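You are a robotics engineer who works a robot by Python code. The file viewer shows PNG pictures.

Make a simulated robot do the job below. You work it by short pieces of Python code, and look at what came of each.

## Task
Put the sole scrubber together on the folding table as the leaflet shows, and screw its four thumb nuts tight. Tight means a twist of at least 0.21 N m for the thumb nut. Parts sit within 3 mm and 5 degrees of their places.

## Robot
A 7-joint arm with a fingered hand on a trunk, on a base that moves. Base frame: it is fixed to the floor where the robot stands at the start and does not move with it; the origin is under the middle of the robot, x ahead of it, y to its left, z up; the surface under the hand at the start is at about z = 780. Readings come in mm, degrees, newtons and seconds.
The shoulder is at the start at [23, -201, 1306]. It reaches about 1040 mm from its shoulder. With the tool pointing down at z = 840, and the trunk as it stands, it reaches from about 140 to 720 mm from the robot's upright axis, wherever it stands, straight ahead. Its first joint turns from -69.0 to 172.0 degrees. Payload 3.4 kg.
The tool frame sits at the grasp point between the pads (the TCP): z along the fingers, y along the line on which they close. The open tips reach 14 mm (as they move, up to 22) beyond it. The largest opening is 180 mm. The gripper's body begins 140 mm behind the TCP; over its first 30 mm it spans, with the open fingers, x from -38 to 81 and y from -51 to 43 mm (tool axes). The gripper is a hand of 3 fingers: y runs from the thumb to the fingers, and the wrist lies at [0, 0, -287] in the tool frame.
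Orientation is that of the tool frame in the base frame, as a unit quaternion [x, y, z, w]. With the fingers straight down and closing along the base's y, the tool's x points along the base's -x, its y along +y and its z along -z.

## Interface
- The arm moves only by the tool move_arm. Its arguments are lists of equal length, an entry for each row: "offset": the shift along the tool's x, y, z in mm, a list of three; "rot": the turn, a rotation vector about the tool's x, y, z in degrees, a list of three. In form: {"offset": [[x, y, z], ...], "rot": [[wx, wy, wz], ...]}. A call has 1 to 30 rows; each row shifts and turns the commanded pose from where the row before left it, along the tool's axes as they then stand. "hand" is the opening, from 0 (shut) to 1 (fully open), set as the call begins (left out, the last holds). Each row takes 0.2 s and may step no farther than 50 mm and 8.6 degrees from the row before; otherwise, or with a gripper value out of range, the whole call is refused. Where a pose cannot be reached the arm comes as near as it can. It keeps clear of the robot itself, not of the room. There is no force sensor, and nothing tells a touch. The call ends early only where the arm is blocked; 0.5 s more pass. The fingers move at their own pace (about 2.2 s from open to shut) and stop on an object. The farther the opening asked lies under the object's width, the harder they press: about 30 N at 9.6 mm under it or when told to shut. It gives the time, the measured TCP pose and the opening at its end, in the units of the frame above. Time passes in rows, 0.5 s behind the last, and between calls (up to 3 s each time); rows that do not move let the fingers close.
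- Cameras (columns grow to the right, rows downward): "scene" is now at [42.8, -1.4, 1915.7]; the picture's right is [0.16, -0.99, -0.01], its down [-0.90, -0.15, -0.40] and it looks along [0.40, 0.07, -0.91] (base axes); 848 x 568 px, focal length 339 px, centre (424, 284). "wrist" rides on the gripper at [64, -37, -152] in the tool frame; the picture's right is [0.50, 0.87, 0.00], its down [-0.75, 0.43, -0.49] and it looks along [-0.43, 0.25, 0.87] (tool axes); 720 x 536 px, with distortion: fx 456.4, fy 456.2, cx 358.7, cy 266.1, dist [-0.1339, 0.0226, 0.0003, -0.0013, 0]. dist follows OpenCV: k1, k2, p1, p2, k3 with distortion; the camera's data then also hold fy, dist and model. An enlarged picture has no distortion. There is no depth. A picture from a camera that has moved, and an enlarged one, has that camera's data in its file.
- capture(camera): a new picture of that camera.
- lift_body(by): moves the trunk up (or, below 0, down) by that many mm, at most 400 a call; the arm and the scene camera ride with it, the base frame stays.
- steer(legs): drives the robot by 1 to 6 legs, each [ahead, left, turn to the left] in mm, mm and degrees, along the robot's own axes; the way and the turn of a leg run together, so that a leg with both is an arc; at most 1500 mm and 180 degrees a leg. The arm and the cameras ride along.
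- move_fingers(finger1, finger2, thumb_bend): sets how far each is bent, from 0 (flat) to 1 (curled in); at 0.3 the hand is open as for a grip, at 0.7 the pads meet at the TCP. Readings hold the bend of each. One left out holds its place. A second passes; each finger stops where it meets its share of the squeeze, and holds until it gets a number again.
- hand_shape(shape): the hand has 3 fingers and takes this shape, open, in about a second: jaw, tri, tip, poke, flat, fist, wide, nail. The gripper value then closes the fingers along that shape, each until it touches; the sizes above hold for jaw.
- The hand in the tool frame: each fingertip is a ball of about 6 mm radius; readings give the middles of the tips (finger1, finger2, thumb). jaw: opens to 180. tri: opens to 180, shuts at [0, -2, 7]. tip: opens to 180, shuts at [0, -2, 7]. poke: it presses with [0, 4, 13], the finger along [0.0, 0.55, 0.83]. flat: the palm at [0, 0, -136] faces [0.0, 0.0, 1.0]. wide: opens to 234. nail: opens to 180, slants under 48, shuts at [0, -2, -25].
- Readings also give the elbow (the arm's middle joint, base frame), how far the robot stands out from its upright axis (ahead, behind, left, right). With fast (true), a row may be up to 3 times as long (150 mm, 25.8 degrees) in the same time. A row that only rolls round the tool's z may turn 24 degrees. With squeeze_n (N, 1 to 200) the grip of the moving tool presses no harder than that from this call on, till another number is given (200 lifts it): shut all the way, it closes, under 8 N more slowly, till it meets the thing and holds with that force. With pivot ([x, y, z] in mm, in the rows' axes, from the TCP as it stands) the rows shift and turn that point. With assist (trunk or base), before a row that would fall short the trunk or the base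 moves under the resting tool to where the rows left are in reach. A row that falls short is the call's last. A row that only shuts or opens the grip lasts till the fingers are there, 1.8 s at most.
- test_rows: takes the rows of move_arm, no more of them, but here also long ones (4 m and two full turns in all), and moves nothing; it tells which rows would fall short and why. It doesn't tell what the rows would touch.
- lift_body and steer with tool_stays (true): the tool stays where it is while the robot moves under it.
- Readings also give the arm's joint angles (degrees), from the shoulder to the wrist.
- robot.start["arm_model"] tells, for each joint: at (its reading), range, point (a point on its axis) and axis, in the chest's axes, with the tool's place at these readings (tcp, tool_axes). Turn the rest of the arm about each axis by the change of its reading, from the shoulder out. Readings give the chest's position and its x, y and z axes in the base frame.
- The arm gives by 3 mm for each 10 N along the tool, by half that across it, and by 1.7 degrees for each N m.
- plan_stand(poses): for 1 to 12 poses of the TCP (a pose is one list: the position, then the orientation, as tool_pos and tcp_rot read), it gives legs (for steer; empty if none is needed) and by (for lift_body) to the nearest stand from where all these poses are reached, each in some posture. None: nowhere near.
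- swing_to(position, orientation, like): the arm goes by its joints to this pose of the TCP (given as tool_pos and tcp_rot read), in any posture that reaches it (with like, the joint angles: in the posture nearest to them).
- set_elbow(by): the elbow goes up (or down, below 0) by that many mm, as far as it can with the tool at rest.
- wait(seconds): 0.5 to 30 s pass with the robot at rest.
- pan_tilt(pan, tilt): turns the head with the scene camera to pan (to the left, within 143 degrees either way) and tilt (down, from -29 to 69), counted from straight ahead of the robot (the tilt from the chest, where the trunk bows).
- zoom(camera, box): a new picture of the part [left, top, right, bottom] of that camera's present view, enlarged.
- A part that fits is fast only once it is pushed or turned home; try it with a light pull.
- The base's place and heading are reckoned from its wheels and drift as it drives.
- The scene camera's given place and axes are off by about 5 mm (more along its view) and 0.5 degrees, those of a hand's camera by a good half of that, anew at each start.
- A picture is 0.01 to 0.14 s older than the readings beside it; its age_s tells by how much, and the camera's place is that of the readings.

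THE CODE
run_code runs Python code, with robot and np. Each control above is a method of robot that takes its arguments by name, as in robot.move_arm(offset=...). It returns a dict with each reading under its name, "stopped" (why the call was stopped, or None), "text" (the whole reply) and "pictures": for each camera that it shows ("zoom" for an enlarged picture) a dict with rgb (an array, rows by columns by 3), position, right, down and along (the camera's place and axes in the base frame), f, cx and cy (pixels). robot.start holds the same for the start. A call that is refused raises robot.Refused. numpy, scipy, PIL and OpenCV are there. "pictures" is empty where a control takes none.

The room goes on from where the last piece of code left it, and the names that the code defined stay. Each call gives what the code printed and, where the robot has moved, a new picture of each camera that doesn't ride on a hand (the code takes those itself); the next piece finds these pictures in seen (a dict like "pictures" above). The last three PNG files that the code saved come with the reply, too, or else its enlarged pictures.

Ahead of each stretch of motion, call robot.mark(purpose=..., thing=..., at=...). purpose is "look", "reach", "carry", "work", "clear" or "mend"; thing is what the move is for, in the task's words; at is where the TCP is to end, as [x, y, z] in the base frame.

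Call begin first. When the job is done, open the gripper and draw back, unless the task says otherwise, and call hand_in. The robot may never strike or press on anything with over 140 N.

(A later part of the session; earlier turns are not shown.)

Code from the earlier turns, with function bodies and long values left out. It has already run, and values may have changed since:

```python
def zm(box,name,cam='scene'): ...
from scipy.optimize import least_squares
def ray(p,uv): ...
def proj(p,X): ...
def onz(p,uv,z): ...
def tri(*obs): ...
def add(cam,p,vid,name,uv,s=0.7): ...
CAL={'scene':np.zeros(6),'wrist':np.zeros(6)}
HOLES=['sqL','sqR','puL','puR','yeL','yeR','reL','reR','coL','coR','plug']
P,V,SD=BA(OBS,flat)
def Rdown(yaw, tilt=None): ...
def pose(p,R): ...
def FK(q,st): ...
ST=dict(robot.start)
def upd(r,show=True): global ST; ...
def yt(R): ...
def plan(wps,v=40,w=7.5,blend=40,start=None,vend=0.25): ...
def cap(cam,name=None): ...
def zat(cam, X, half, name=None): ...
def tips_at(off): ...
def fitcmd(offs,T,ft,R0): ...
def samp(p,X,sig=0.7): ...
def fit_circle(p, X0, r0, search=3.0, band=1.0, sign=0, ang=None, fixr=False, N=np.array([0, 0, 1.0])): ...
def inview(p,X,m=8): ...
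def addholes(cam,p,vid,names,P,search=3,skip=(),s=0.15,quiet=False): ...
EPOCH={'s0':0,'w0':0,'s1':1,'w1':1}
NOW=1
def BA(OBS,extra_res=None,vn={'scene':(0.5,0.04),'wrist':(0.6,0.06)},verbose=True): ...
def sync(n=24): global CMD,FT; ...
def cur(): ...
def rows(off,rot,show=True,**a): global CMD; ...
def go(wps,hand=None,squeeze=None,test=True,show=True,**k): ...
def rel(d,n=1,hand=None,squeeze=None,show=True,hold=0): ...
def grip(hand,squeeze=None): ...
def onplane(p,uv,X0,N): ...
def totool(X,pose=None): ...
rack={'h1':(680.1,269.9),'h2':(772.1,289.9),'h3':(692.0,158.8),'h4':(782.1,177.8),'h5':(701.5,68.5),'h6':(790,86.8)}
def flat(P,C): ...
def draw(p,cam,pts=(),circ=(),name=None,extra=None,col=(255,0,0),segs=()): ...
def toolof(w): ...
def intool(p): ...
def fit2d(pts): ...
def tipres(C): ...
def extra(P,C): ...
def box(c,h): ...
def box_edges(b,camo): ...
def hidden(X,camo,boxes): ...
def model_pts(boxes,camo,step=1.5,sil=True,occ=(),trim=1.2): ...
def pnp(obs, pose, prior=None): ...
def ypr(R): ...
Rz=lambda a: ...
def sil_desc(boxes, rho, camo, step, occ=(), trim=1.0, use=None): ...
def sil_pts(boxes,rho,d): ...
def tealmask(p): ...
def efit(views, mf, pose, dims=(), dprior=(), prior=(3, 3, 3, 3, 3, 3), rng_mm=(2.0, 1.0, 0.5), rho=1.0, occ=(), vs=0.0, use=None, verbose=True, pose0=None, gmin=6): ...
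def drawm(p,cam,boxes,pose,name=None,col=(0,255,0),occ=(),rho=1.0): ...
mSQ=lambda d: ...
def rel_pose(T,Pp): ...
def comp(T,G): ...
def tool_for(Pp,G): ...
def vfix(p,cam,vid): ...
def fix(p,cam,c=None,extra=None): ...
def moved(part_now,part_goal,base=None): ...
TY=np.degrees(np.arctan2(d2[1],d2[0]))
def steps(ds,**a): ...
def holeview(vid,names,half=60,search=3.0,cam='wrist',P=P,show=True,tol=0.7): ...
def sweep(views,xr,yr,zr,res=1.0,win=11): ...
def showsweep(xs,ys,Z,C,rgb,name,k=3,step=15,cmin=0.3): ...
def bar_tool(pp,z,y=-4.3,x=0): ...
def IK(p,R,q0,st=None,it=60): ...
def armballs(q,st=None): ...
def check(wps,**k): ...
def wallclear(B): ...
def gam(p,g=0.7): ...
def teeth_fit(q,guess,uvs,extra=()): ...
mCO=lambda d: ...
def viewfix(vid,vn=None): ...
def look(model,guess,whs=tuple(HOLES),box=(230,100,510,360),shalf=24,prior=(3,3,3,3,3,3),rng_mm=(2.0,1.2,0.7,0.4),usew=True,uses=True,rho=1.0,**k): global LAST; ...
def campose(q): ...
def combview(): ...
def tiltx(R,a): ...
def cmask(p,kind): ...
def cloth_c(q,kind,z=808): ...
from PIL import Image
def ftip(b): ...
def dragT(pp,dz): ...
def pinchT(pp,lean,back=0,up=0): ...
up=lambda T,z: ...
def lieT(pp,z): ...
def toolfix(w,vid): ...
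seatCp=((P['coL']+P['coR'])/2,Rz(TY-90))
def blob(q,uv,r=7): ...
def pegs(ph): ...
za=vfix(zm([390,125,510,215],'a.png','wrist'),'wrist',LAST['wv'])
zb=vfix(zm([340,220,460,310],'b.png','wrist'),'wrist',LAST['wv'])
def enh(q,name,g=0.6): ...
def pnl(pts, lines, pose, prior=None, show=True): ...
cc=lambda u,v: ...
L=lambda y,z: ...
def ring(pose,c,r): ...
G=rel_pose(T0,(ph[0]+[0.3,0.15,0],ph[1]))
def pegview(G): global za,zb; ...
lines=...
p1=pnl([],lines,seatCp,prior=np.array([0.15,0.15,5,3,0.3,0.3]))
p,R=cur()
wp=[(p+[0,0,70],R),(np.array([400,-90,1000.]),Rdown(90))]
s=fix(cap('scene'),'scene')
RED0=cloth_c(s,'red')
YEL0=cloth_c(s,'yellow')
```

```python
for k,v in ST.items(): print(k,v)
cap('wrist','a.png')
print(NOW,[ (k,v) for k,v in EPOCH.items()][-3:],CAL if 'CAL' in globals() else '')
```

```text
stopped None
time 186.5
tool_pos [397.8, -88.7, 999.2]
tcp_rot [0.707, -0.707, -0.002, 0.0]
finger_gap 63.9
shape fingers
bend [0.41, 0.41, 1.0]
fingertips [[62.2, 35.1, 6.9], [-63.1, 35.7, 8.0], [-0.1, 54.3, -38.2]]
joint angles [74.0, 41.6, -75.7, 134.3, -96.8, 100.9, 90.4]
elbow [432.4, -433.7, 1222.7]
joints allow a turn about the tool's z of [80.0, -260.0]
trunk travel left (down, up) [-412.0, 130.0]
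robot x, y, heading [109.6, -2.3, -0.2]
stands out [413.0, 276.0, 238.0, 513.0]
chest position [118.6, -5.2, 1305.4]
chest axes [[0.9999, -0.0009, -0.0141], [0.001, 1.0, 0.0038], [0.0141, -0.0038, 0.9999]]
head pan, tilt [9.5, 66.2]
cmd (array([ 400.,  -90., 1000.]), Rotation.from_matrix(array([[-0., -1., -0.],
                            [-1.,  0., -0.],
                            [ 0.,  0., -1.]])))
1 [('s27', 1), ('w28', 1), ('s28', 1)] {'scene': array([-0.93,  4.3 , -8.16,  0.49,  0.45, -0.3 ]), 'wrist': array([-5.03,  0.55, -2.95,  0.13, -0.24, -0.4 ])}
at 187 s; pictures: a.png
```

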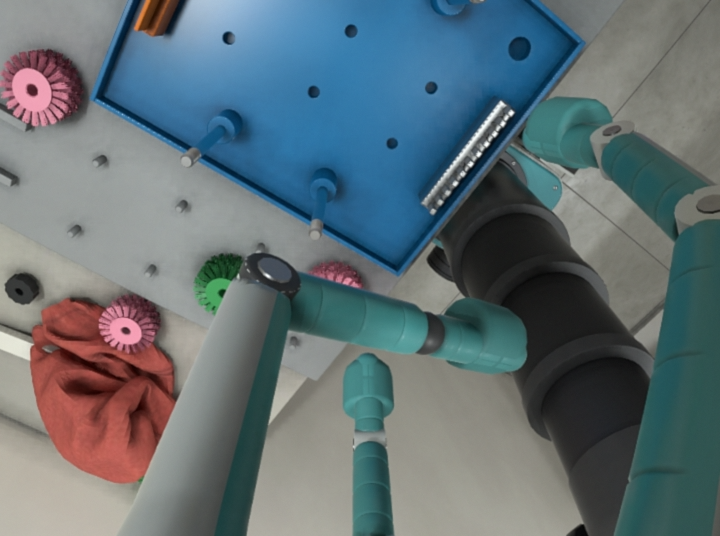

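```python
def mkst(bx,by,h,dz=0):
    R=Rz(h); C=np.array([[0.9999,0,-0.0141],[0,1,0.0038],[0.0141,-0.0038,0.9999]])
    return {'chest position':np.array([bx,by,0])+R.apply([9,-3.5,1306+dz]),'chest axes':R.apply(C)}
q0=[60,45,-65,110,-100,92,60]
tg={'yshirt':((790,300,815),30),'ystrap':((790,350,800),30),'rshirt':((490,298,815),30),'grL':((420,405,815),0),'grF':((730,240,815),30),'nutF':((750,120,810),30),'plug':((327,-194,835),90),'stFL':((486,-42,960),90),'stNR':((391,-192,960),90),'stNLlow':((402,-36,850),90),'purple':((330,-330,815),90),'nutR':((690,-420,800),90),'re':((369,-112,820),90),'reHigh':((369,-112,980),90)}
for b in[(110,0,0),(125,70,30),(135,80,35),(140,70,42),(150,170,10)]:
    st=mkst(*b); print(b)
    for k,(p,yaw) in tg.items():
        q,e=IK(p,Rdown(yaw+b[2]),q0,st); t,R,pts=FK(q,st); wc=wallclear(armballs(q,st))
        print('   %-8s e %5.1f q %s sw %d right %s left %s'%(k,e,q.round(0).astype(int).tolist(),np.linalg.norm(np.array(p)+[0,0,287]-pts[1]),wc['right'][0],wc['left'][0]))
```

```text
(110, 0, 0)
   yshirt   e 143.0 q [69, -23, 2, 10, -164, 71, 94] sw 845 right 508 left 196
   ystrap   e 172.0 q [67, -23, 3, 10, -164, 67, 97] sw 879 right 508 left 193
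   rshirt   e   0.0 q [54, -17, -75, 63, -132, 94, 134] sw 641 right 495 left 107
   grL      e 145.8 q [51, -23, -77, 49, -137, 92, 167] sw 695 right 506 left 77
   grF      e  71.1 q [68, -23, -20, 10, -164, 77, 92] sw 764 right 508 left 216
   nutF     e   0.0 q [67, -8, -67, 29, -123, 81, 95] sw 721 right 480 left 273
   plug     e   0.0 q [42, 68, -76, 140, -126, 84, 72] sw 264 right 101 left 606
   stFL     e   0.3 q [66, 34, -70, 117, -106, 103, 77] sw 386 right 267 left 447
   stNR     e   0.0 q [58, 66, -65, 139, -103, 96, 69] sw 260 right 109 left 601
   stNLlow  e   0.1 q [53, 35, -79, 124, -121, 97, 84] sw 353 right 261 left 445
   purple   e   0.1 q [36, 91, -75, 132, -119, 61, 49] sw 311 right 51 left 729
   nutR     e   0.0 q [56, 54, -66, 62, -105, 77, 6] sw 635 right 159 left 704
   re       e   0.0 q [47, 49, -79, 131, -126, 91, 79] sw 317 right 180 left 522
   reHigh   e   0.1 q [62, 47, -68, 140, -102, 105, 88] sw 250 right 194 left 522
(125, 70, 30)
   yshirt   e   0.0 q [66, 18, -65, 41, -117, 83, 80] sw 697 right 601 left 91
   ystrap   e   0.2 q [69, 6, -65, 22, -119, 78, 74] sw 730 right 624 left 41
   rshirt   e   0.1 q [52, 24, -71, 97, -124, 95, 126] sw 499 right 582 left 98
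   grL      e   0.0 q [51, 5, -69, 84, -131, 99, 158] sw 560 right 615 left -9
   grF      e   0.0 q [60, 31, -66, 68, -117, 86, 92] sw 618 right 572 left 154
   nutF     e   0.0 q [55, 47, -64, 77, -113, 83, 86] sw 583 right 476 left 273
   plug     e  64.5 q [30, 108, -96, 144, -147, 48, 64] sw 228 right 217 left 601
   stFL     e   0.0 q [52, 87, -63, 140, -100, 84, 53] sw 250 right 263 left 447
   stNR     e  68.1 q [44, 133, -83, 144, -100, 50, 24] sw 188 right 212 left 599
   stNLlow  e   8.8 q [40, 78, -75, 144, -125, 78, 69] sw 235 right 292 left 432
   purple   e   0.0 q [27, 119, -107, 132, -143, 19, 46] sw 328 right 218 left 597
   nutR     e   0.0 q [38, 99, -89, 74, -62, 45, -37] sw 596 right 215 left 600
   re       e  27.6 q [30, 91, -82, 144, -137, 64, 68] sw 235 right 246 left 516
   reHigh   e 153.6 q [49, 121, -70, 144, -100, 65, 45] sw 130 right 200 left 572
(135, 80, 35)
   yshirt   e   0.1 q [63, 28, -65, 52, -116, 84, 80] sw 667 right 612 left 91
   ystrap   e   0.0 q [65, 19, -65, 39, -117, 81, 77] sw 700 right 631 left 41
   rshirt   e   0.0 q [51, 30, -70, 103, -123, 94, 125] sw 471 right 601 left 93
   grL      e   0.2 q [50, 11, -69, 90, -130, 99, 158] sw 534 right 635 left -14
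   grF      e   0.0 q [57, 40, -65, 76, -115, 85, 91] sw 588 right 574 left 154
   nutF     e   0.0 q [51, 55, -63, 83, -110, 81, 84] sw 555 right 471 left 273
   plug     e  80.5 q [33, 112, -108, 144, -157, 44, 66] sw 232 right 247 left 575
   stFL     e   3.6 q [50, 98, -65, 144, -99, 76, 48] sw 225 right 272 left 447
   stNR     e  78.1 q [42, 143, -92, 144, -101, 41, 12] sw 184 right 257 left 568
   stNLlow  e  42.9 q [36, 85, -77, 144, -129, 74, 69] sw 217 right 312 left 429
   purple   e   0.0 q [32, 121, -118, 132, -157, 17, 54] sw 339 right 246 left 573
   nutR     e   0.0 q [45, 104, -104, 76, -53, 39, -48] sw 591 right 215 left 577
   re       e  56.4 q [27, 96, -86, 144, -144, 59, 70] sw 227 right 278 left 515
   reHigh   e 196.5 q [47, 141, -80, 144, -100, 53, 29] sw 116 right 243 left 574
(140, 70, 42)
   yshirt   e   0.0 q [60, 37, -64, 59, -113, 83, 78] sw 646 right 616 left 91
   ystrap   e   0.0 q [63, 29, -65, 48, -115, 81, 75] sw 680 right 633 left 41
   rshirt   e   0.0 q [50, 36, -69, 105, -122, 93, 123] sw 456 right 611 left 88
   grL      e   0.0 q [50, 17, -68, 93, -128, 98, 156] sw 522 right 645 left -19
   grF      e   0.1 q [54, 48, -64, 80, -112, 84, 88] sw 568 right 570 left 154
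   nutF     e   0.3 q [48, 64, -63, 88, -107, 77, 81] sw 534 right 468 left 273
   plug     e  92.8 q [49, 120, -129, 144, -161, 44, 58] sw 232 right 246 left 569
   stFL     e  35.6 q [47, 108, -68, 144, -100, 69, 45] sw 203 right 286 left 449
   stNR     e  91.2 q [32, 147, -99, 144, -106, 28, 10] sw 177 right 305 left 548
   stNLlow  e  73.8 q [33, 89, -79, 144, -133, 71, 71] sw 203 right 341 left 422
   purple   e   0.3 q [42, 127, -133, 133, -164, 17, 51] sw 342 right 250 left 566
   nutR     e   0.0 q [56, 112, -119, 79, -51, 36, -57] sw 581 right 216 left 569
   re       e  89.3 q [25, 97, -91, 144, -152, 58, 75] sw 220 right 316 left 510
   reHigh   e 210.2 q [44, 147, -88, 144, -104, 46, 22] sw 102 right 273 left 559
(150, 170, 10)
   yshirt   e   0.0 q [65, 6, -67, 44, -121, 84, 94] sw 692 right 652 left 91
   ystrap   e   0.2 q [67, -4, -67, 29, -122, 80, 90] sw 720 right 672 left 41
   rshirt   e   0.0 q [49, 18, -74, 104, -128, 99, 137] sw 469 right 605 left 107
   grL      e   0.0 q [44, 0, -74, 95, -137, 105, 171] sw 515 right 658 left -1
   grF      e   0.1 q [60, 20, -68, 69, -120, 89, 103] sw 615 right 598 left 154
   nutF     e   0.0 q [58, 34, -66, 74, -117, 86, 95] sw 594 right 506 left 273
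   plug     e   0.0 q [30, 111, -86, 137, -123, 41, 43] sw 279 right 246 left 542
   stFL     e   0.0 q [55, 81, -63, 135, -100, 88, 53] sw 282 right 275 left 447
   stNR     e   0.0 q [47, 122, -75, 139, -93, 59, 21] sw 256 right 254 left 538
   stNLlow  e   0.0 q [41, 80, -74, 141, -121, 76, 64] sw 256 right 274 left 445
   purple   e   0.1 q [29, 116, -96, 116, -92, 22, -1] sw 390 right 253 left 538
   nutR     e   0.0 q [43, 76, -65, 53, -85, 67, -26] sw 662 right 216 left 538
   re       e   0.0 q [33, 94, -78, 139, -126, 59, 56] sw 271 right 246 left 522
   reHigh   e  58.5 q [50, 114, -68, 144, -96, 69, 41] sw 187 right 243 left 543
at 187 s; pictures: none, as the robot has not moved
```

```python
s=fix(cap('scene'),'scene'); z=fix(zm([290,330,500,470],'c.png'),'scene')
print([onz(z,uv,0) for uv in[(258,150),(195,350),(128,565)]],[onz(z,uv,100) for uv in[(420,240),(745,270)]])
st=mkst(140,185,0)
for k,(p,yaw) in tg.items():
    q,e=IK(p,Rdown(yaw),q0,st); t,R,pts=FK(q,st); wc=wallclear(armballs(q,st))
    print('   %-8s e %5.1f q %s sw %d'%(k,e,q.round(0).astype(int).tolist(),np.linalg.norm(np.array(p)+[0,0,287]-pts[1])))
robot.mark(purpose='reach',thing='white plug (under the red shirt)',at=[490,298,830])
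upd(robot.steer(legs=[[30,187,0]])); sync()
```

```text
[array([400.13, 467.51,   0.  ]), array([135.08, 486.62,   0.  ]), array([-119.87,  504.12,    0.  ])] [array([309.81, 210.52, 100.  ]), array([ 340.12, -203.06,  100.  ])]
   yshirt   e   0.1 q [68, -9, -67, 26, -123, 81, 93] sw 725
   ystrap   e  22.7 q [71, -23, -20, 3, -164, 74, 85] sw 753
   rshirt   e   0.0 q [50, 11, -75, 99, -129, 100, 139] sw 492
   grL      e   0.3 q [41, -6, -73, 93, -142, 107, 172] sw 528
   grF      e   0.0 q [62, 9, -69, 59, -122, 88, 106] sw 649
   nutF     e   0.1 q [61, 22, -67, 64, -119, 87, 98] sw 633
   plug     e   0.0 q [34, 102, -78, 132, -114, 51, 40] sw 304
   stFL     e   0.0 q [59, 68, -64, 128, -101, 94, 57] sw 325
   stNR     e   0.0 q [49, 106, -66, 133, -94, 71, 30] sw 293
   stNLlow  e   0.0 q [45, 71, -72, 135, -118, 82, 64] sw 290
   purple   e   0.1 q [33, 108, -85, 112, -93, 37, 6] sw 412
   nutR     e   0.0 q [56, 58, -63, 39, -99, 74, -22] sw 698
   re       e   0.0 q [38, 85, -74, 133, -120, 67, 54] sw 301
   reHigh   e   0.0 q [52, 97, -62, 144, -96, 80, 49] sw 228
t 188.3 stop None pos [430.1, 98.9, 998.9] yaw/tilt (90.16, [0.4, 0.24, 0.0]) gap 63.9 bend [0.41, 0.41, 1.0] 
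  tips [[62.2, 35.1, 6.9], [-63.1, 35.7, 8.0], [-0.1, 54.3, -38.2]] 
  q [73.9, 42.3, -75.5, 134.6, -96.8, 100.7, 90.1] elb [462.1, -243.9, 1225.4] base [145.0, 188.0, 0.1] chest [148.8, 184.1, 1304.7]
CMD [429.28 102.97 999.03] (90.23, [0.06, 0.12, 0.0]) res 0.28 FT [[62.0, 36.0, 7.0], [-63.1, 36.0, 7.0], [-0.0, 54.0, -37.9]]
at 188 s; pictures: scene, c.png
```

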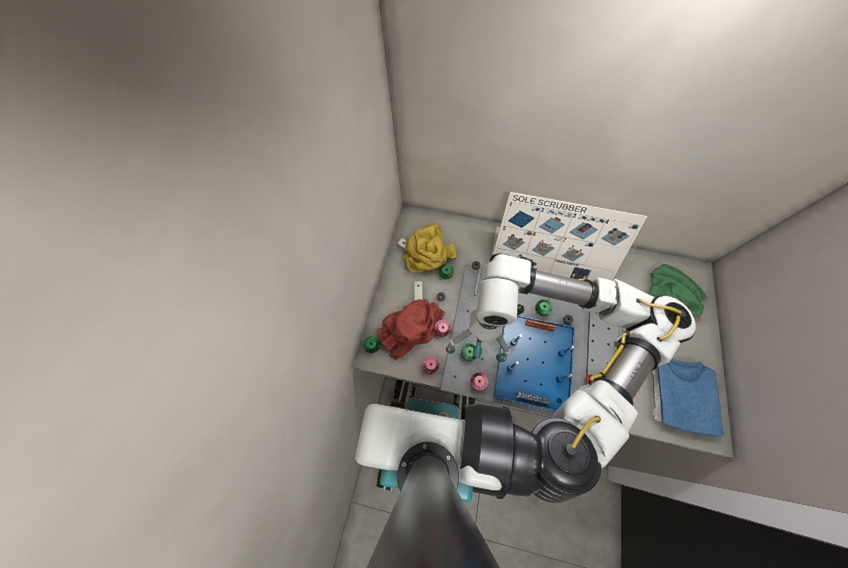

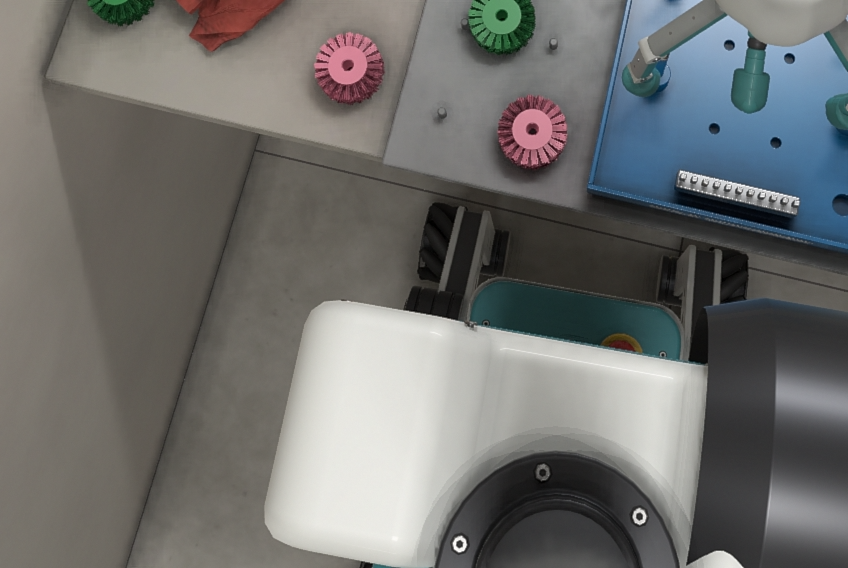

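```python
NOW=2
def reg(names,cam='scene',search=9,apply=True):
    global TY
    A=[];B=[]
    for k in names:
        z=fix(zat(cam,P[k],20 if cam=='scene' else 70),cam)
        r0=8.35 if k=='plug' else (3.0 if k.startswith('st') else 4.7 if k[0]=='h' else 4.4)
        c,r,e,fr=fit_circle(z,P[k],r0,search,sign=-1 if k.startswith('st') else 1)
        print(k,(c-P[k])[:2],round(r,2),round(fr,2))
        if fr>0.6 and abs(r-r0)<0.4: A.append(P[k]);B.append(c)
    A=np.array(A);B=np.array(B); c0=A.mean(0)
    so=least_squares(lambda x:(Rz(x[2]).apply(A-c0)+c0+[x[0],x[1],0]-B)[:,:2].ravel(),[*np.median(B-A,0)[:2],0],loss='cauchy',f_scale=0.3); print(so.x,so.fun.round(1))
    return c0,so.x
c0,x=reg(['puL','puR','yeL','yeR','reL','reR','plug','stFL','stFR','stNL','stNR','h1','h3','h5'])
zat('scene',np.array([480,290,800.]),65,'a.png'); zat('scene',np.array([790,300,800.]),55,'b.png'); zm([630,245,740,320],'c.png')
```

```text
puL [1.35 1.09] 4.62 1.0
puR [1.41 1.22] 4.59 1.0
yeL [1.32 0.96] 4.57 1.0
yeR [1.42 1.03] 4.5 1.0
reL [1.34 0.69] 4.48 1.0
reR [1.45 0.8 ] 4.45 1.0
plug [1.65 0.78] 8.4 1.0
stFL [1.14 0.77] 3.0 1.0
stFR [1.47 1.04] 2.97 1.0
stNL [1.19 0.55] 2.97 1.0
stNR [1.52 0.87] 2.95 1.0
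h1 [1.66 1.49] 4.91 1.0
h3 [1.6  1.72] 4.91 1.0
h5 [1.58 1.9 ] 4.91 1.0
[1.44 1.01 0.12] [-0.   0.  -0.  -0.1 -0.   0.  -0.  -0.  -0.1  0.2 -0.1  0.  -0.2 -0.   0.   0.3  0.   0.  -0.   0.4 -0.   0.   0.1 -0.4  0.1 -0.5  0.2 -0.6]
at 188 s; pictures: a.png, b.png, c.png
```

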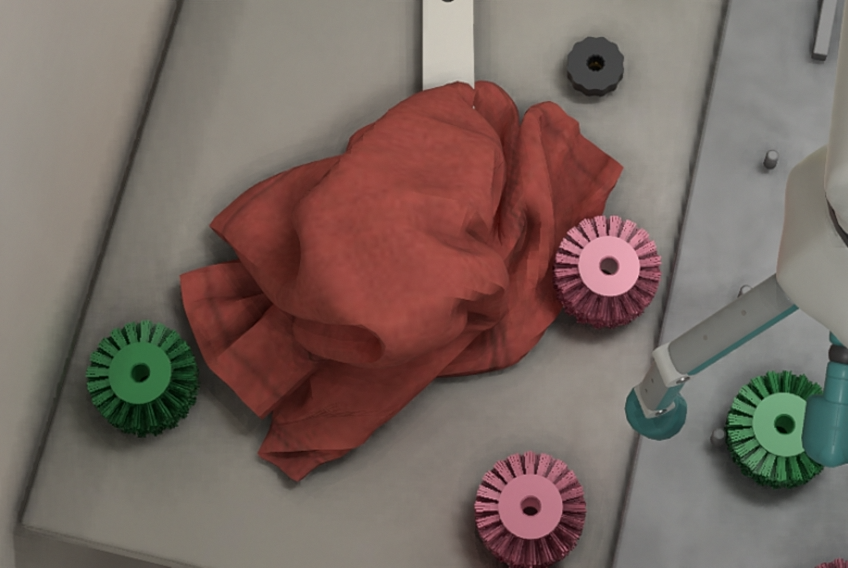

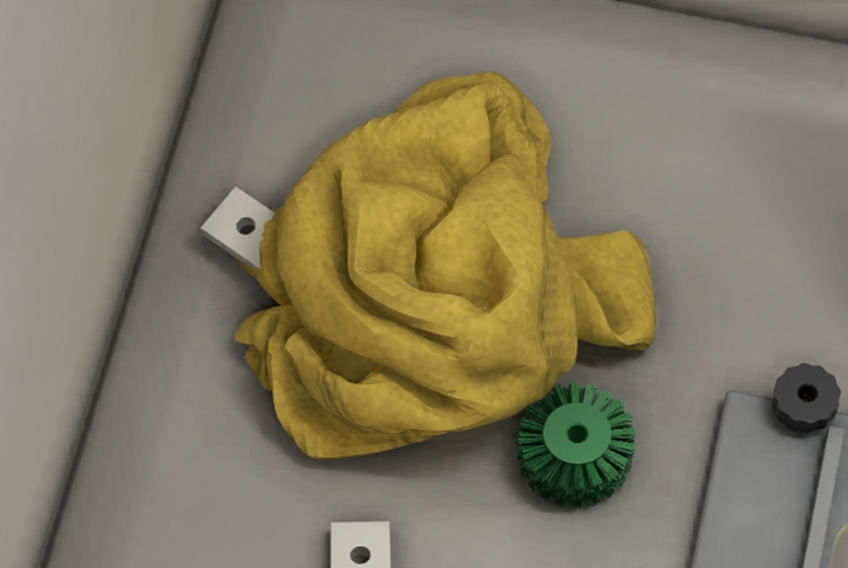

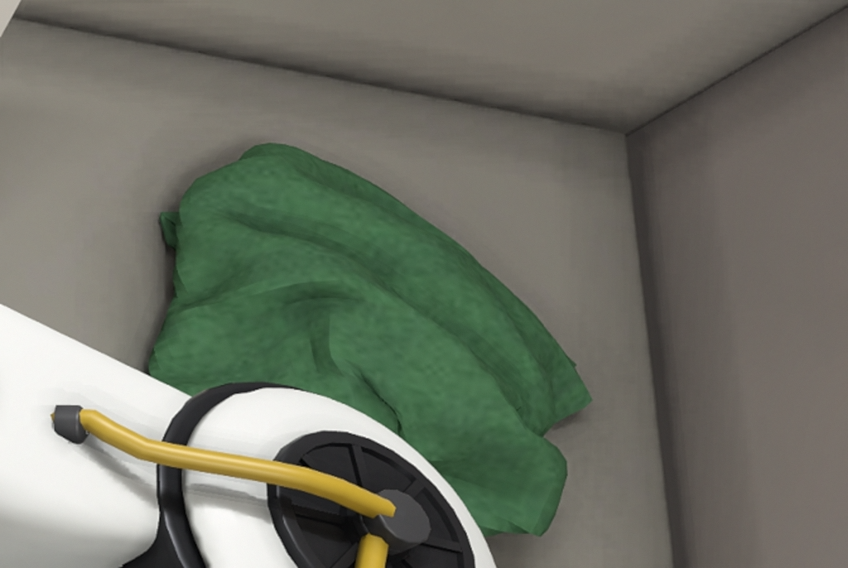

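```python
def shiftP(c0,x):
    global TY
    for k in P: P[k][:]=Rz(x[2]).apply(P[k]-c0)+c0+[x[0],x[1],0]
    TY+=x[2]
shiftP(c0,x); print(TY)
zm([640,345,760,445],'a.png')
w=cap('wrist','b.png')
zw=zm([0,200,330,446],'c.png','wrist')
```

```text
-3.5694636672162487
at 188 s; pictures: a.png, b.png, c.png
```

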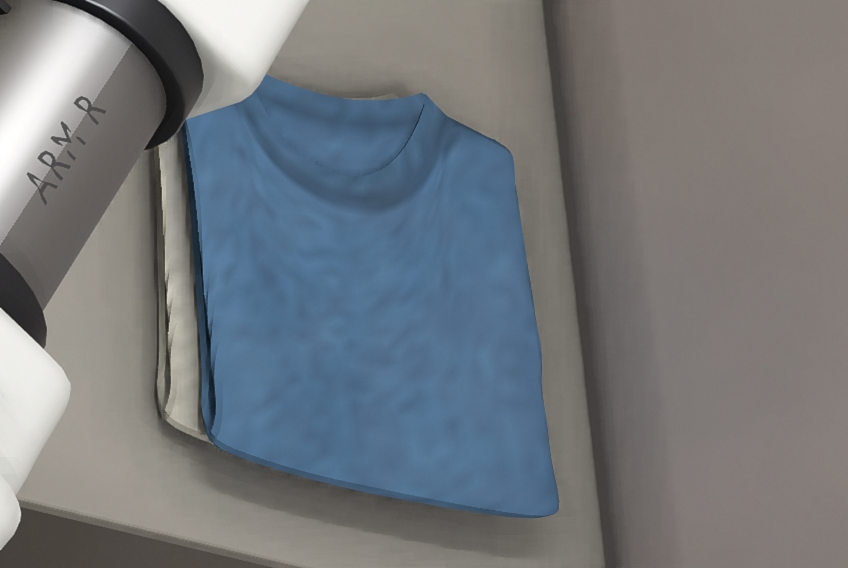

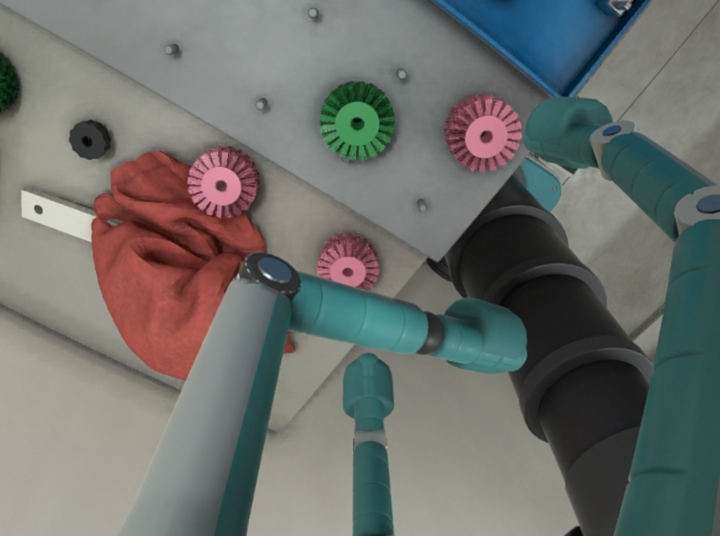

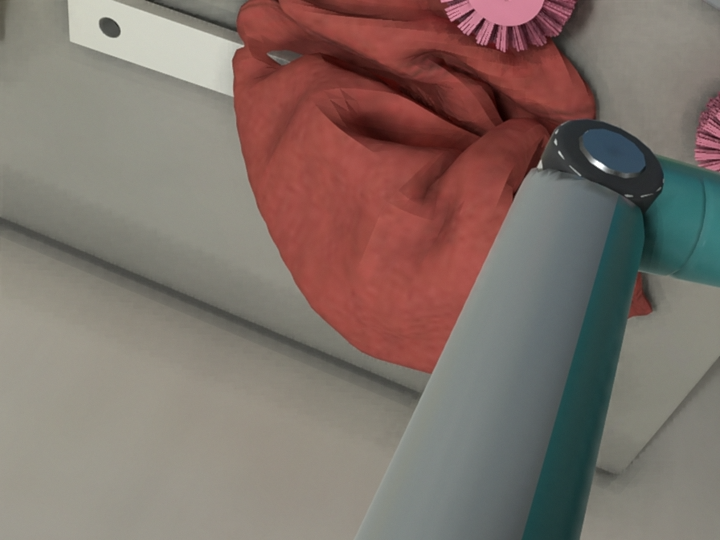

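```python
holeview('s29',HOLES+list(rack)+['stFL','stFR','stNL','stNR'],cam='scene',show=False); viewfix('s29')
sq=vfix(zat('scene',np.array([490,280,800.]),62),'scene','s29'); wq=fix(zm([0,100,400,398],'c.png','wrist'),'wrist')
xs,ys,Z,C,rgb=sweep([sq,wq],(380,640),(150,410),(778,880),win=13); showsweep(xs,ys,Z,C,rgb,'a.png',k=3,step=14,cmin=0.25)
wq0=fix(w,'wrist'); s0=vfix(cap('scene'),'scene','s29')
def hole2(X,r0,search=4,cams=('scene','wrist'),svid='s29',wvid=None,sign=1,zs=None):
    qs_=vfix(zat('scene',X,22),'scene',svid); qw=zat('wrist',X,70); qw=vfix(qw,'wrist',wvid) if wvid else fix(qw,'wrist')
    X=np.array(X,float)
    for it in range(2):
        a=fit_circle(qs_,X,r0,search,sign=sign); b=fit_circle(qw,X,r0,search,sign=sign)
        Y=tri((qs_,proj(qs_,a[0])),(qw,proj(qw,b[0]))); X=Y[0] if isinstance(Y,tuple) else Y; search=1.5
    return Y,round(a[1],2),round(b[1],2),round(a[3],2),round(b[3],2)
for n,us,uw in[('pinkS',(443,328),(221,186)),('pinkN',(430,364),(348,271)),('pinkT',(480,381),(486,136)),('greenM',(469,352),(357,123)),('nutS',(441,296),(88,139))]:
    Y=tri((s0,us),(wq0,uw)); X=Y[0] if isinstance(Y,tuple) else Y
    print(n,Y,hole2(X,4.5))
zat('wrist',np.array([505,205,810.]),70,'b.png')
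```

```text
s29 16 [-2.45 -0.07 -0.64 -0.01 -0.11  0.  ] maxres 1.5
pinkS (array([499.44, 196.37, 814.7 ]), [0.79, 0.79]) ((array([500.12, 195.82, 817.03]), [0.39, 0.39]), np.float64(4.94), np.float64(4.52), 0.99, 1.0)
pinkN (array([373.78, 219.67, 807.04]), [1.17, 1.17]) ((array([374.08, 216.99, 812.47]), [0.04, 0.04]), np.float64(4.99), np.float64(4.52), 0.96, 0.96)
pinkT (array([345.84,  58.49, 823.48]), [1.47, 1.47]) ((array([345.1 ,  59.3 , 822.47]), [1.12, 1.12]), np.float64(4.52), np.float64(4.49), 0.99, 1.0)
greenM (array([431.74, 100.95, 817.55]), [0.04, 0.04]) ((array([431.98,  99.22, 826.78]), [0.68, 0.68]), np.float64(5.13), np.float64(4.43), 1.0, 1.0)
nutS (array([616.19, 219.94, 798.95]), [1.67, 1.67]) ((array([614.41, 219.89, 803.06]), [1.47, 1.47]), np.float64(4.89), np.float64(4.16), 1.0, 0.96)
at 188 s; pictures: c.png, a.png, b.png
```

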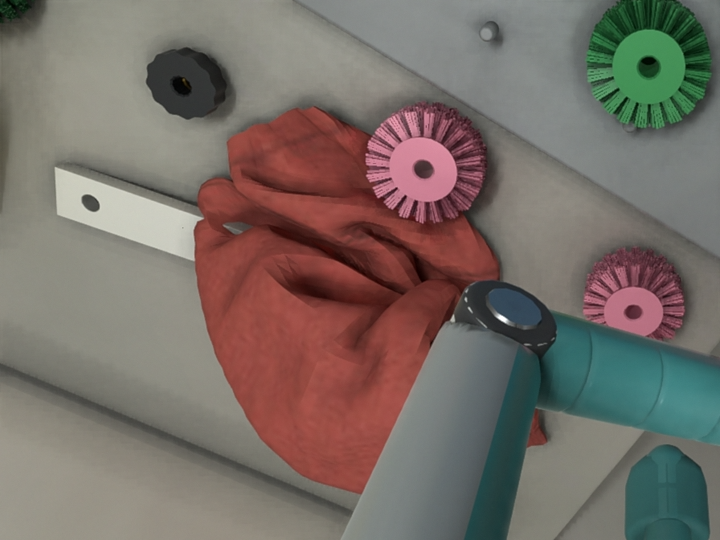

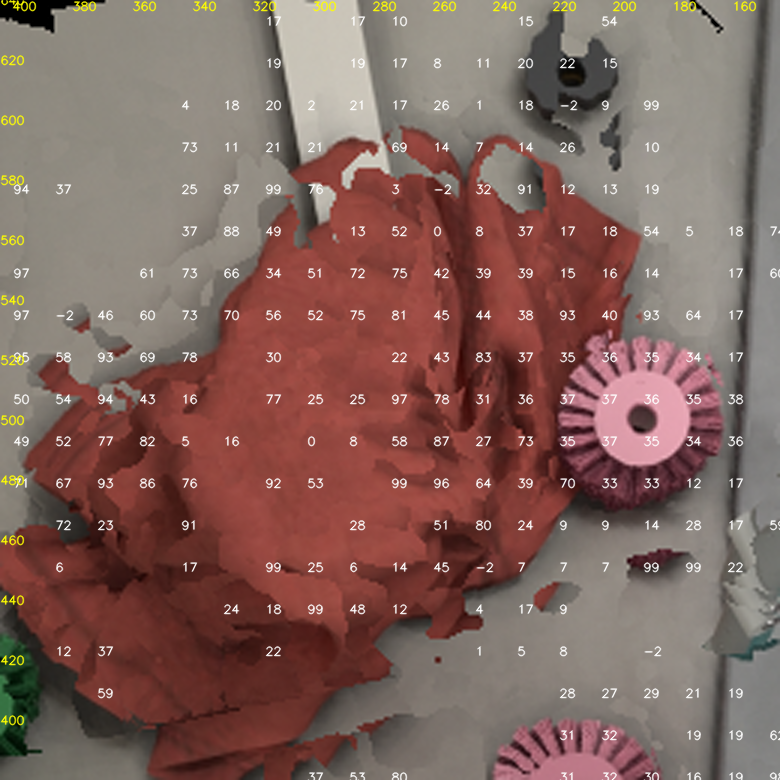

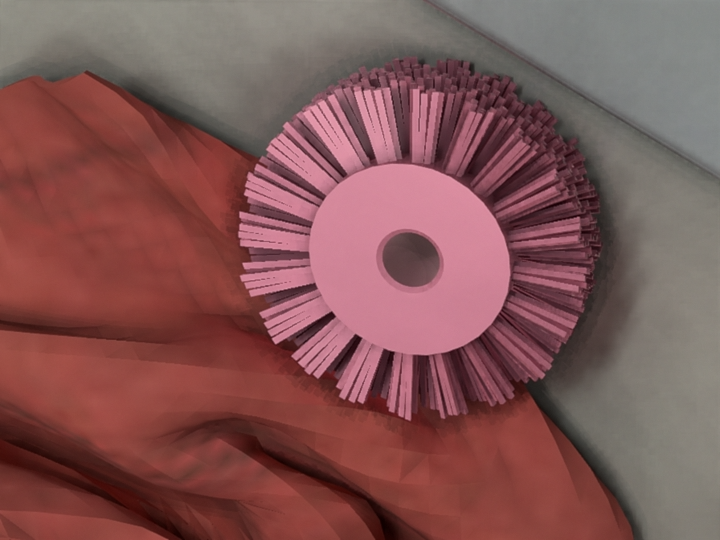

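```python
VW=[wq,sq]
wp=[(np.array([490,292,960.]),Rdown(80))]
check(wp); go(wp,hand=0.7,squeeze=20)
w2=cap('wrist','b.png'); VW.append(fix(w2,'wrist'))
Image.fromarray(wq['rgb']).save('a.png'); Image.fromarray(sq['rgb']).save('c.png')
```

```text
rows 8 q end [  73.   12.  -81.  106. -105.  100.  102.] err 0.1 clear {'right': (430, 'elbow'), 'left': (106, 'wrist'), 'far': (355, 'elbow'), 'table': (302, 'hand')} | every row is in reach
t 190.3 stop None pos [491.2, 292.8, 959.6] yaw/tilt (79.93, [-0.18, -0.15, -0.0]) gap 126.8 bend [0.42, 0.42, 0.42] 
  tips [[60.0, 34.2, 8.3], [-59.9, 33.8, 8.1], [-0.8, -68.8, 7.1]] 
  q [75.4, 11.6, -83.1, 105.9, -103.7, 97.8, 102.7] elb [538.7, -52.8, 1210.6] base [145.0, 188.1, 0.1] chest [150.3, 187.1, 1305.0]
  cmd [490. 292. 960.] (80.0, [0.0, 0.0, 0.0]) meas-cmd [ 1.2  0.8 -0.4] [-0.18 -0.15 -0.07]
at 190 s; pictures: scene, b.png, a.png, c.png
```

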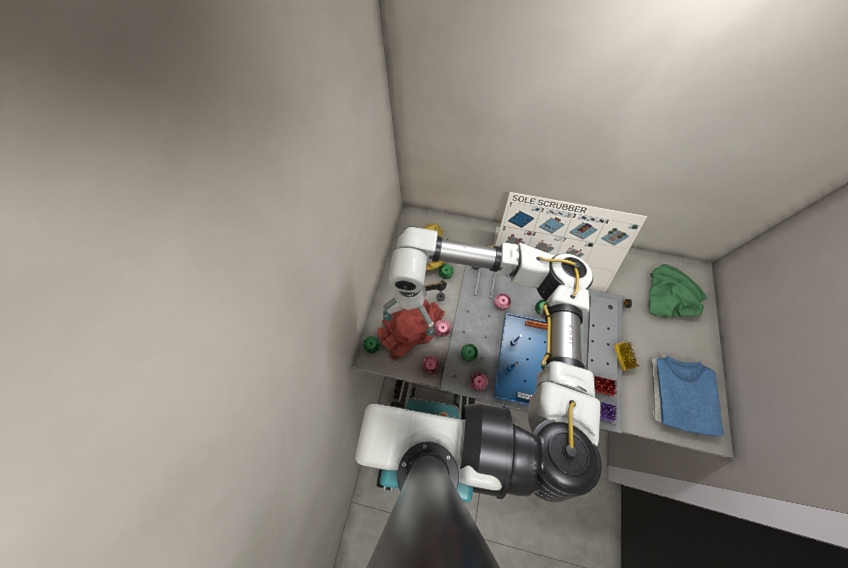

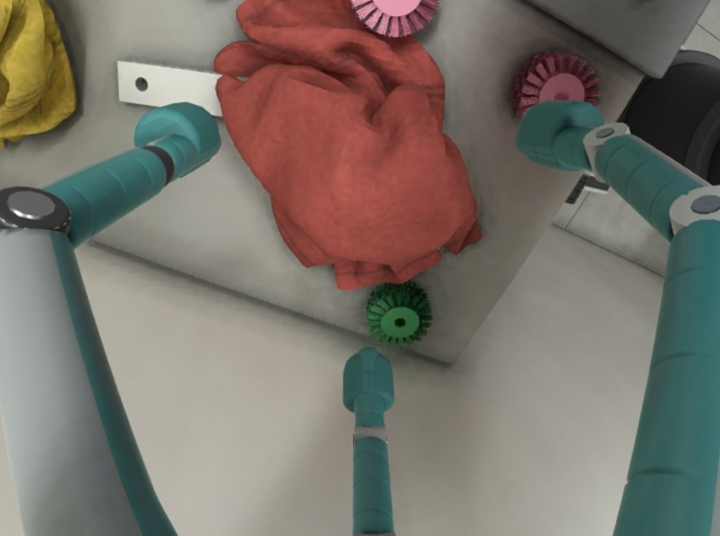

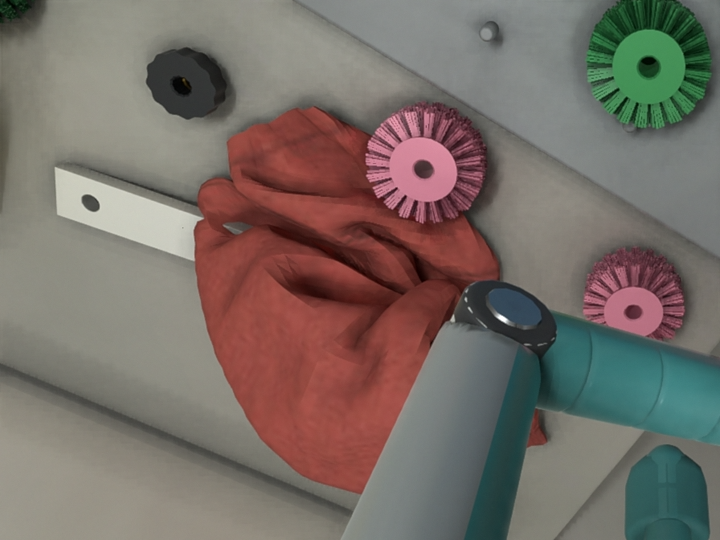

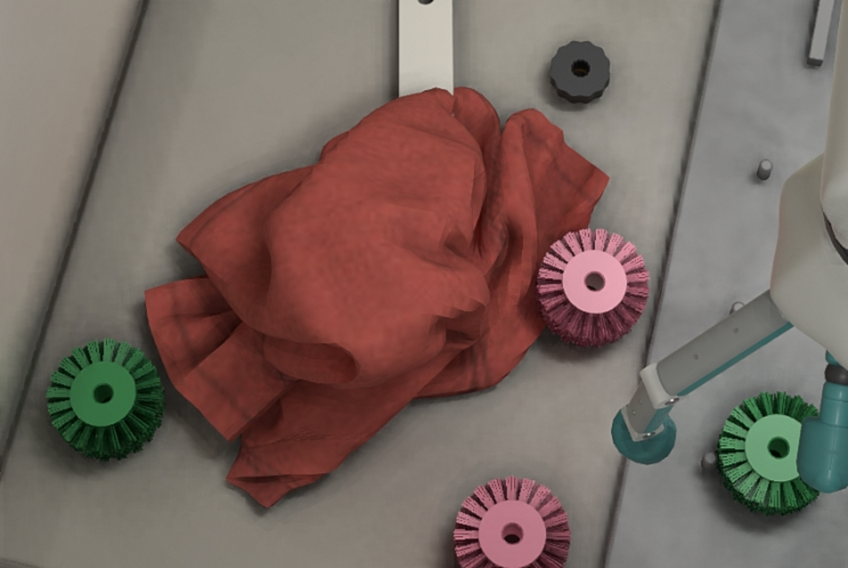

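```python
w2z=fix(zm([100,0,560,342],'b.png','wrist'),'wrist')
xs,ys,Z,C,rgb=sweep([sq,wq,w2z],(400,600),(200,390),(778,920),win=17); showsweep(xs,ys,Z,C,rgb,'a.png',k=4,step=12,cmin=0.45)
print('strap hole',tri((wq,(91,203)),(fix(w2,'wrist'),(141,85)),(sq,(425,-1))))
print('greenL',tri((fix(w2,'wrist'),(400,322)),(sq,(103,393))))
```

```text
strap hole (array([643.92, 308.22, 795.75]), [1.56, 2.39, 1.69])
greenL (array([409.48, 425.45, 808.22]), [1.29, 1.29])
at 190 s; pictures: b.png, a.png
```

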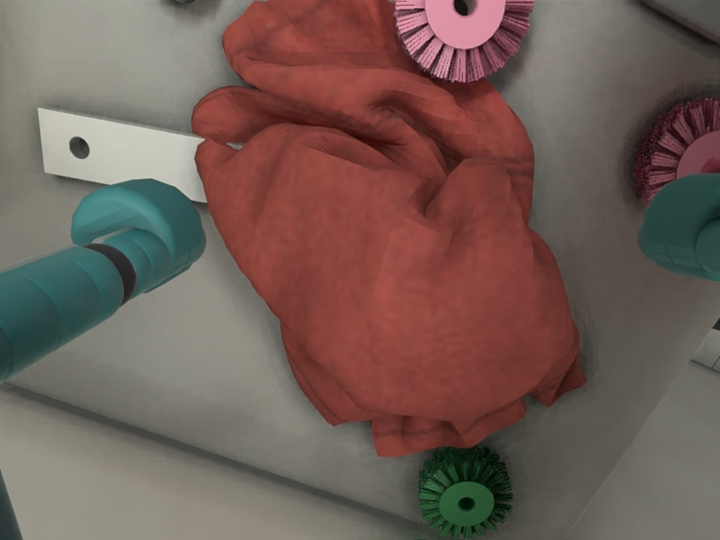

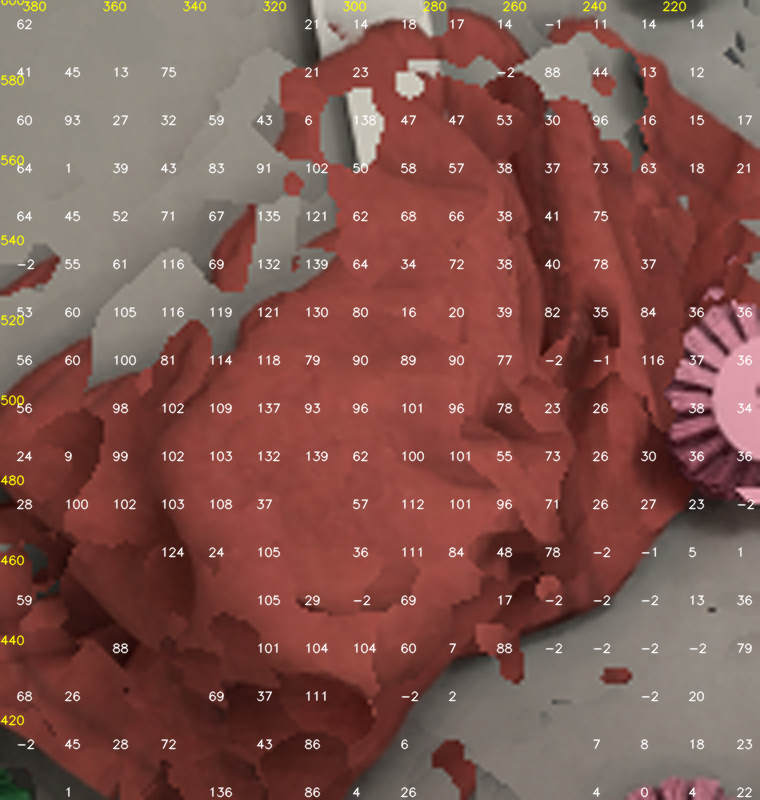

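```python
robot.mark(purpose='reach',thing='red shirt over the parts',at=[487,298,852])
go([(np.array([487,298,852.]),Rdown(80))],v=30)
grip(0.0,20)
cap('wrist','c.png')
robot.mark(purpose='work',thing='red shirt over the parts',at=[487,298,920])
rel([0,0,65],5)
cap('wrist','a.png'); zat('scene',np.array([490,280,800.]),70,'b.png')
```

```text
t 192.1 stop None pos [485.6, 297.8, 850.8] yaw/tilt (79.93, [-0.1, -0.24, -0.0]) gap 126.8 bend [0.42, 0.42, 0.42] 
  tips [[60.0, 34.2, 8.3], [-59.9, 33.8, 8.1], [-0.8, -68.8, 7.1]] 
  q [67.5, 11.5, -90.4, 101.4, -113.5, 89.8, 100.3] elb [517.4, -53.6, 1155.4] base [145.0, 188.1, 0.1] chest [150.1, 187.3, 1305.0]
  cmd [487. 298. 852.] (80.0, [0.0, 0.0, 0.0]) meas-cmd [-1.4 -0.2 -1.2] [-0.1  -0.24 -0.07]
t 193.1 stop None pos [485.4, 297.8, 851.0] yaw/tilt (79.93, [-0.1, -0.24, -0.0]) gap 108.1 bend [0.46, 0.46, 0.47] 
  tips [[52.0, 31.0, 8.1], [-52.8, 31.5, 7.3], [-0.1, -58.5, 6.6]] 
  q [67.5, 11.5, -90.4, 101.5, -113.5, 89.8, 100.3] elb [517.4, -53.6, 1155.4] base [145.0, 188.1, 0.1] chest [150.1, 187.2, 1305.0]
  cmd [487. 298. 852.] (80.0, [0.0, 0.0, 0.0]) meas-cmd [-1.6 -0.2 -1. ] [-0.1  -0.24 -0.07]
t 194.9 stop None pos [486.6, 298.3, 916.6] yaw/tilt (79.93, [-0.1, -0.24, -0.0]) gap 48.1 bend [0.58, 0.58, 0.6] 
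  tips [[28.1, 16.1, 8.8], [-28.7, 16.9, 8.2], [1.0, -28.6, 7.3]] 
  q [72.7, 11.0, -86.6, 104.5, -107.4, 94.3, 102.5] elb [535.0, -52.3, 1189.4] base [145.0, 188.1, 0.1] chest [150.1, 187.3, 1305.1]
  cmd [487. 298. 917.] (80.0, [0.0, 0.0, 0.0]) meas-cmd [-0.4  0.3 -0.4] [-0.1  -0.24 -0.07]
at 196 s; pictures: scene, c.png, a.png, b.png
```

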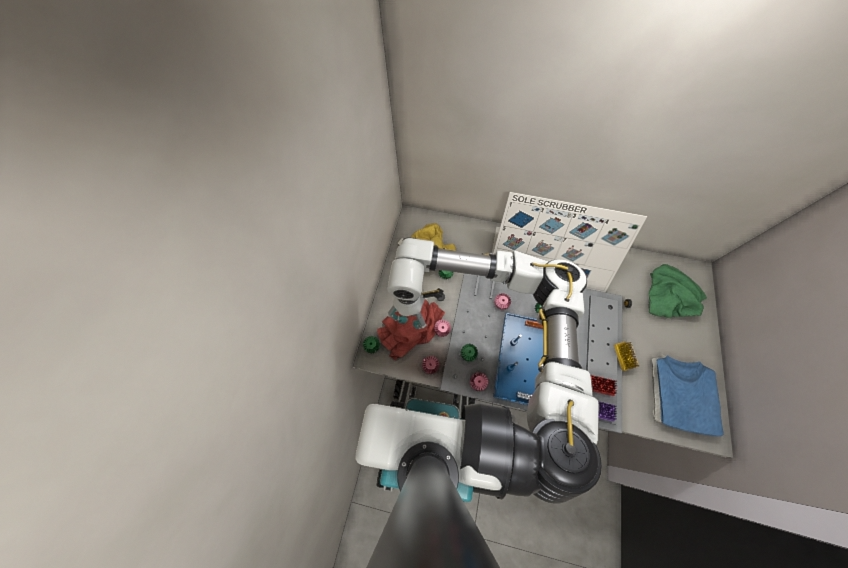

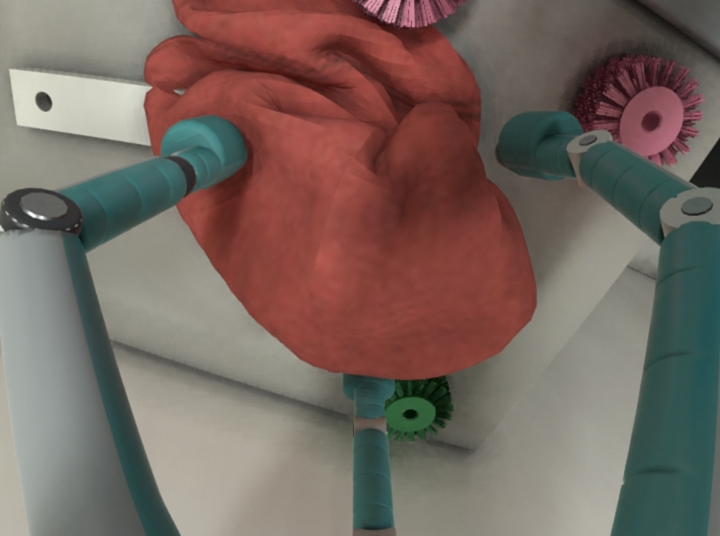

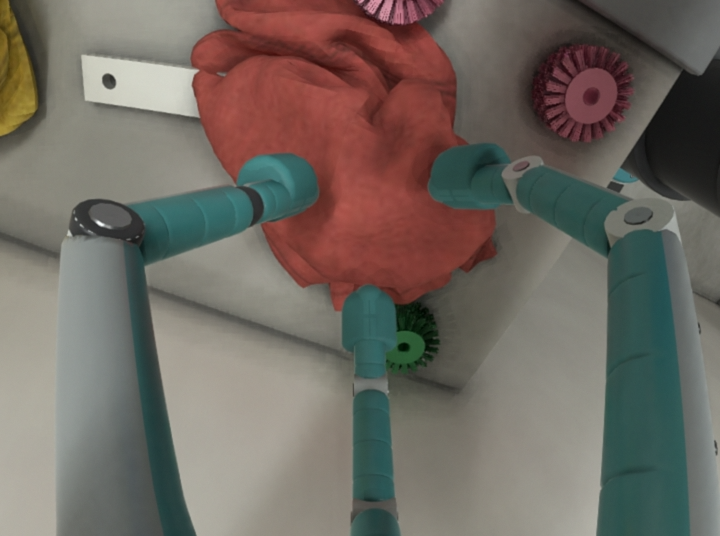

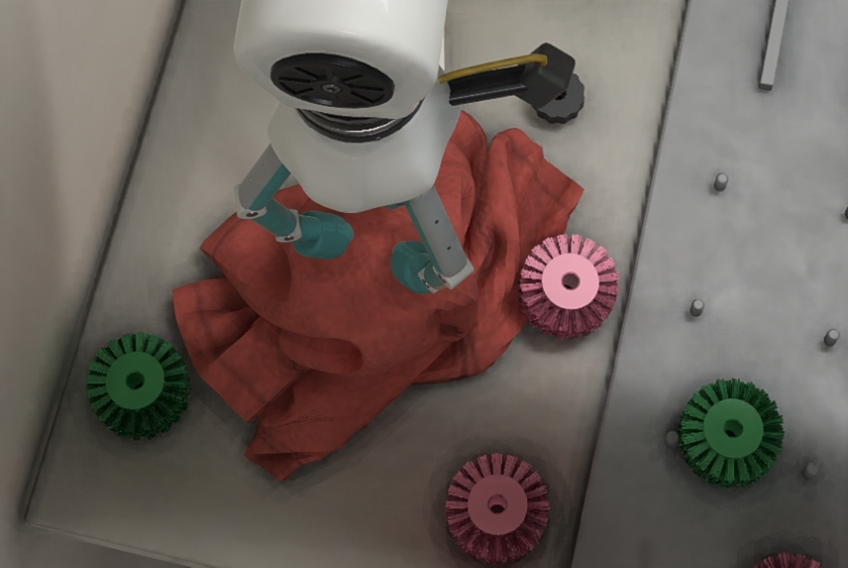

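```python
robot.mark(purpose='mend',thing='red shirt over the parts',at=[482,299,850])
grip(0.62)
go([(np.array([482,299,850.]),Rdown(80))],v=25)
cap('wrist','c.png')
r=rel([0,0,0],1,hand=0.0,squeeze=20,hold=10)
cap('wrist','a.png'); zat('scene',np.array([490,280,800.]),70,'b.png')
```

```text
t 197.4 stop None pos [486.7, 298.3, 916.5] yaw/tilt (79.93, [-0.1, -0.24, -0.0]) gap 112.4 bend [0.45, 0.45, 0.45] 
  tips [[53.1, 31.2, 8.1], [-53.4, 31.9, 7.3], [0.0, -61.9, 8.2]] 
  q [72.7, 11.0, -86.7, 104.5, -107.4, 94.3, 102.5] elb [535.0, -52.3, 1189.4] base [145.0, 188.1, 0.1] chest [150.1, 187.3, 1305.1]
  cmd [487. 298. 917.] (80.0, [0.0, 0.0, 0.0]) meas-cmd [-0.3  0.3 -0.5] [-0.1  -0.24 -0.07]
t 198.9 stop None pos [480.8, 300.2, 849.4] yaw/tilt (80.02, [0.0, 0.0, 0.0]) gap 112.1 bend [0.45, 0.45, 0.45] 
  tips [[54.6, 30.3, 7.4], [-53.8, 30.4, 7.1], [0.0, -61.9, 8.2]] 
  q [67.7, 11.0, -91.1, 101.4, -113.3, 89.4, 101.0] elb [519.4, -51.0, 1155.9] base [145.0, 188.1, 0.1] chest [150.1, 187.2, 1305.1]
  cmd [482. 299. 850.] (80.0, [0.0, 0.0, 0.0]) meas-cmd [-1.2  1.2 -0.6] [ 0.   -0.    0.02]
t 202.2 stop None pos [480.8, 300.4, 849.4] yaw/tilt (80.02, [0.0, 0.0, 0.0]) gap 30.7 bend [0.63, 0.63, 0.64] 
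  tips [[20.3, 11.9, 7.0], [-20.7, 10.7, 6.5], [-0.5, -18.3, 6.9]] 
  q [67.7, 11.0, -91.1, 101.5, -113.3, 89.3, 101.0] elb [519.4, -51.0, 1155.9] base [145.0, 188.1, 0.1] chest [150.0, 187.3, 1305.1]
  cmd [482. 299. 850.] (80.0, [0.0, 0.0, 0.0]) meas-cmd [-1.2  1.4 -0.6] [ 0.   -0.    0.02]
at 203 s; pictures: scene, c.png, a.png, b.png
```

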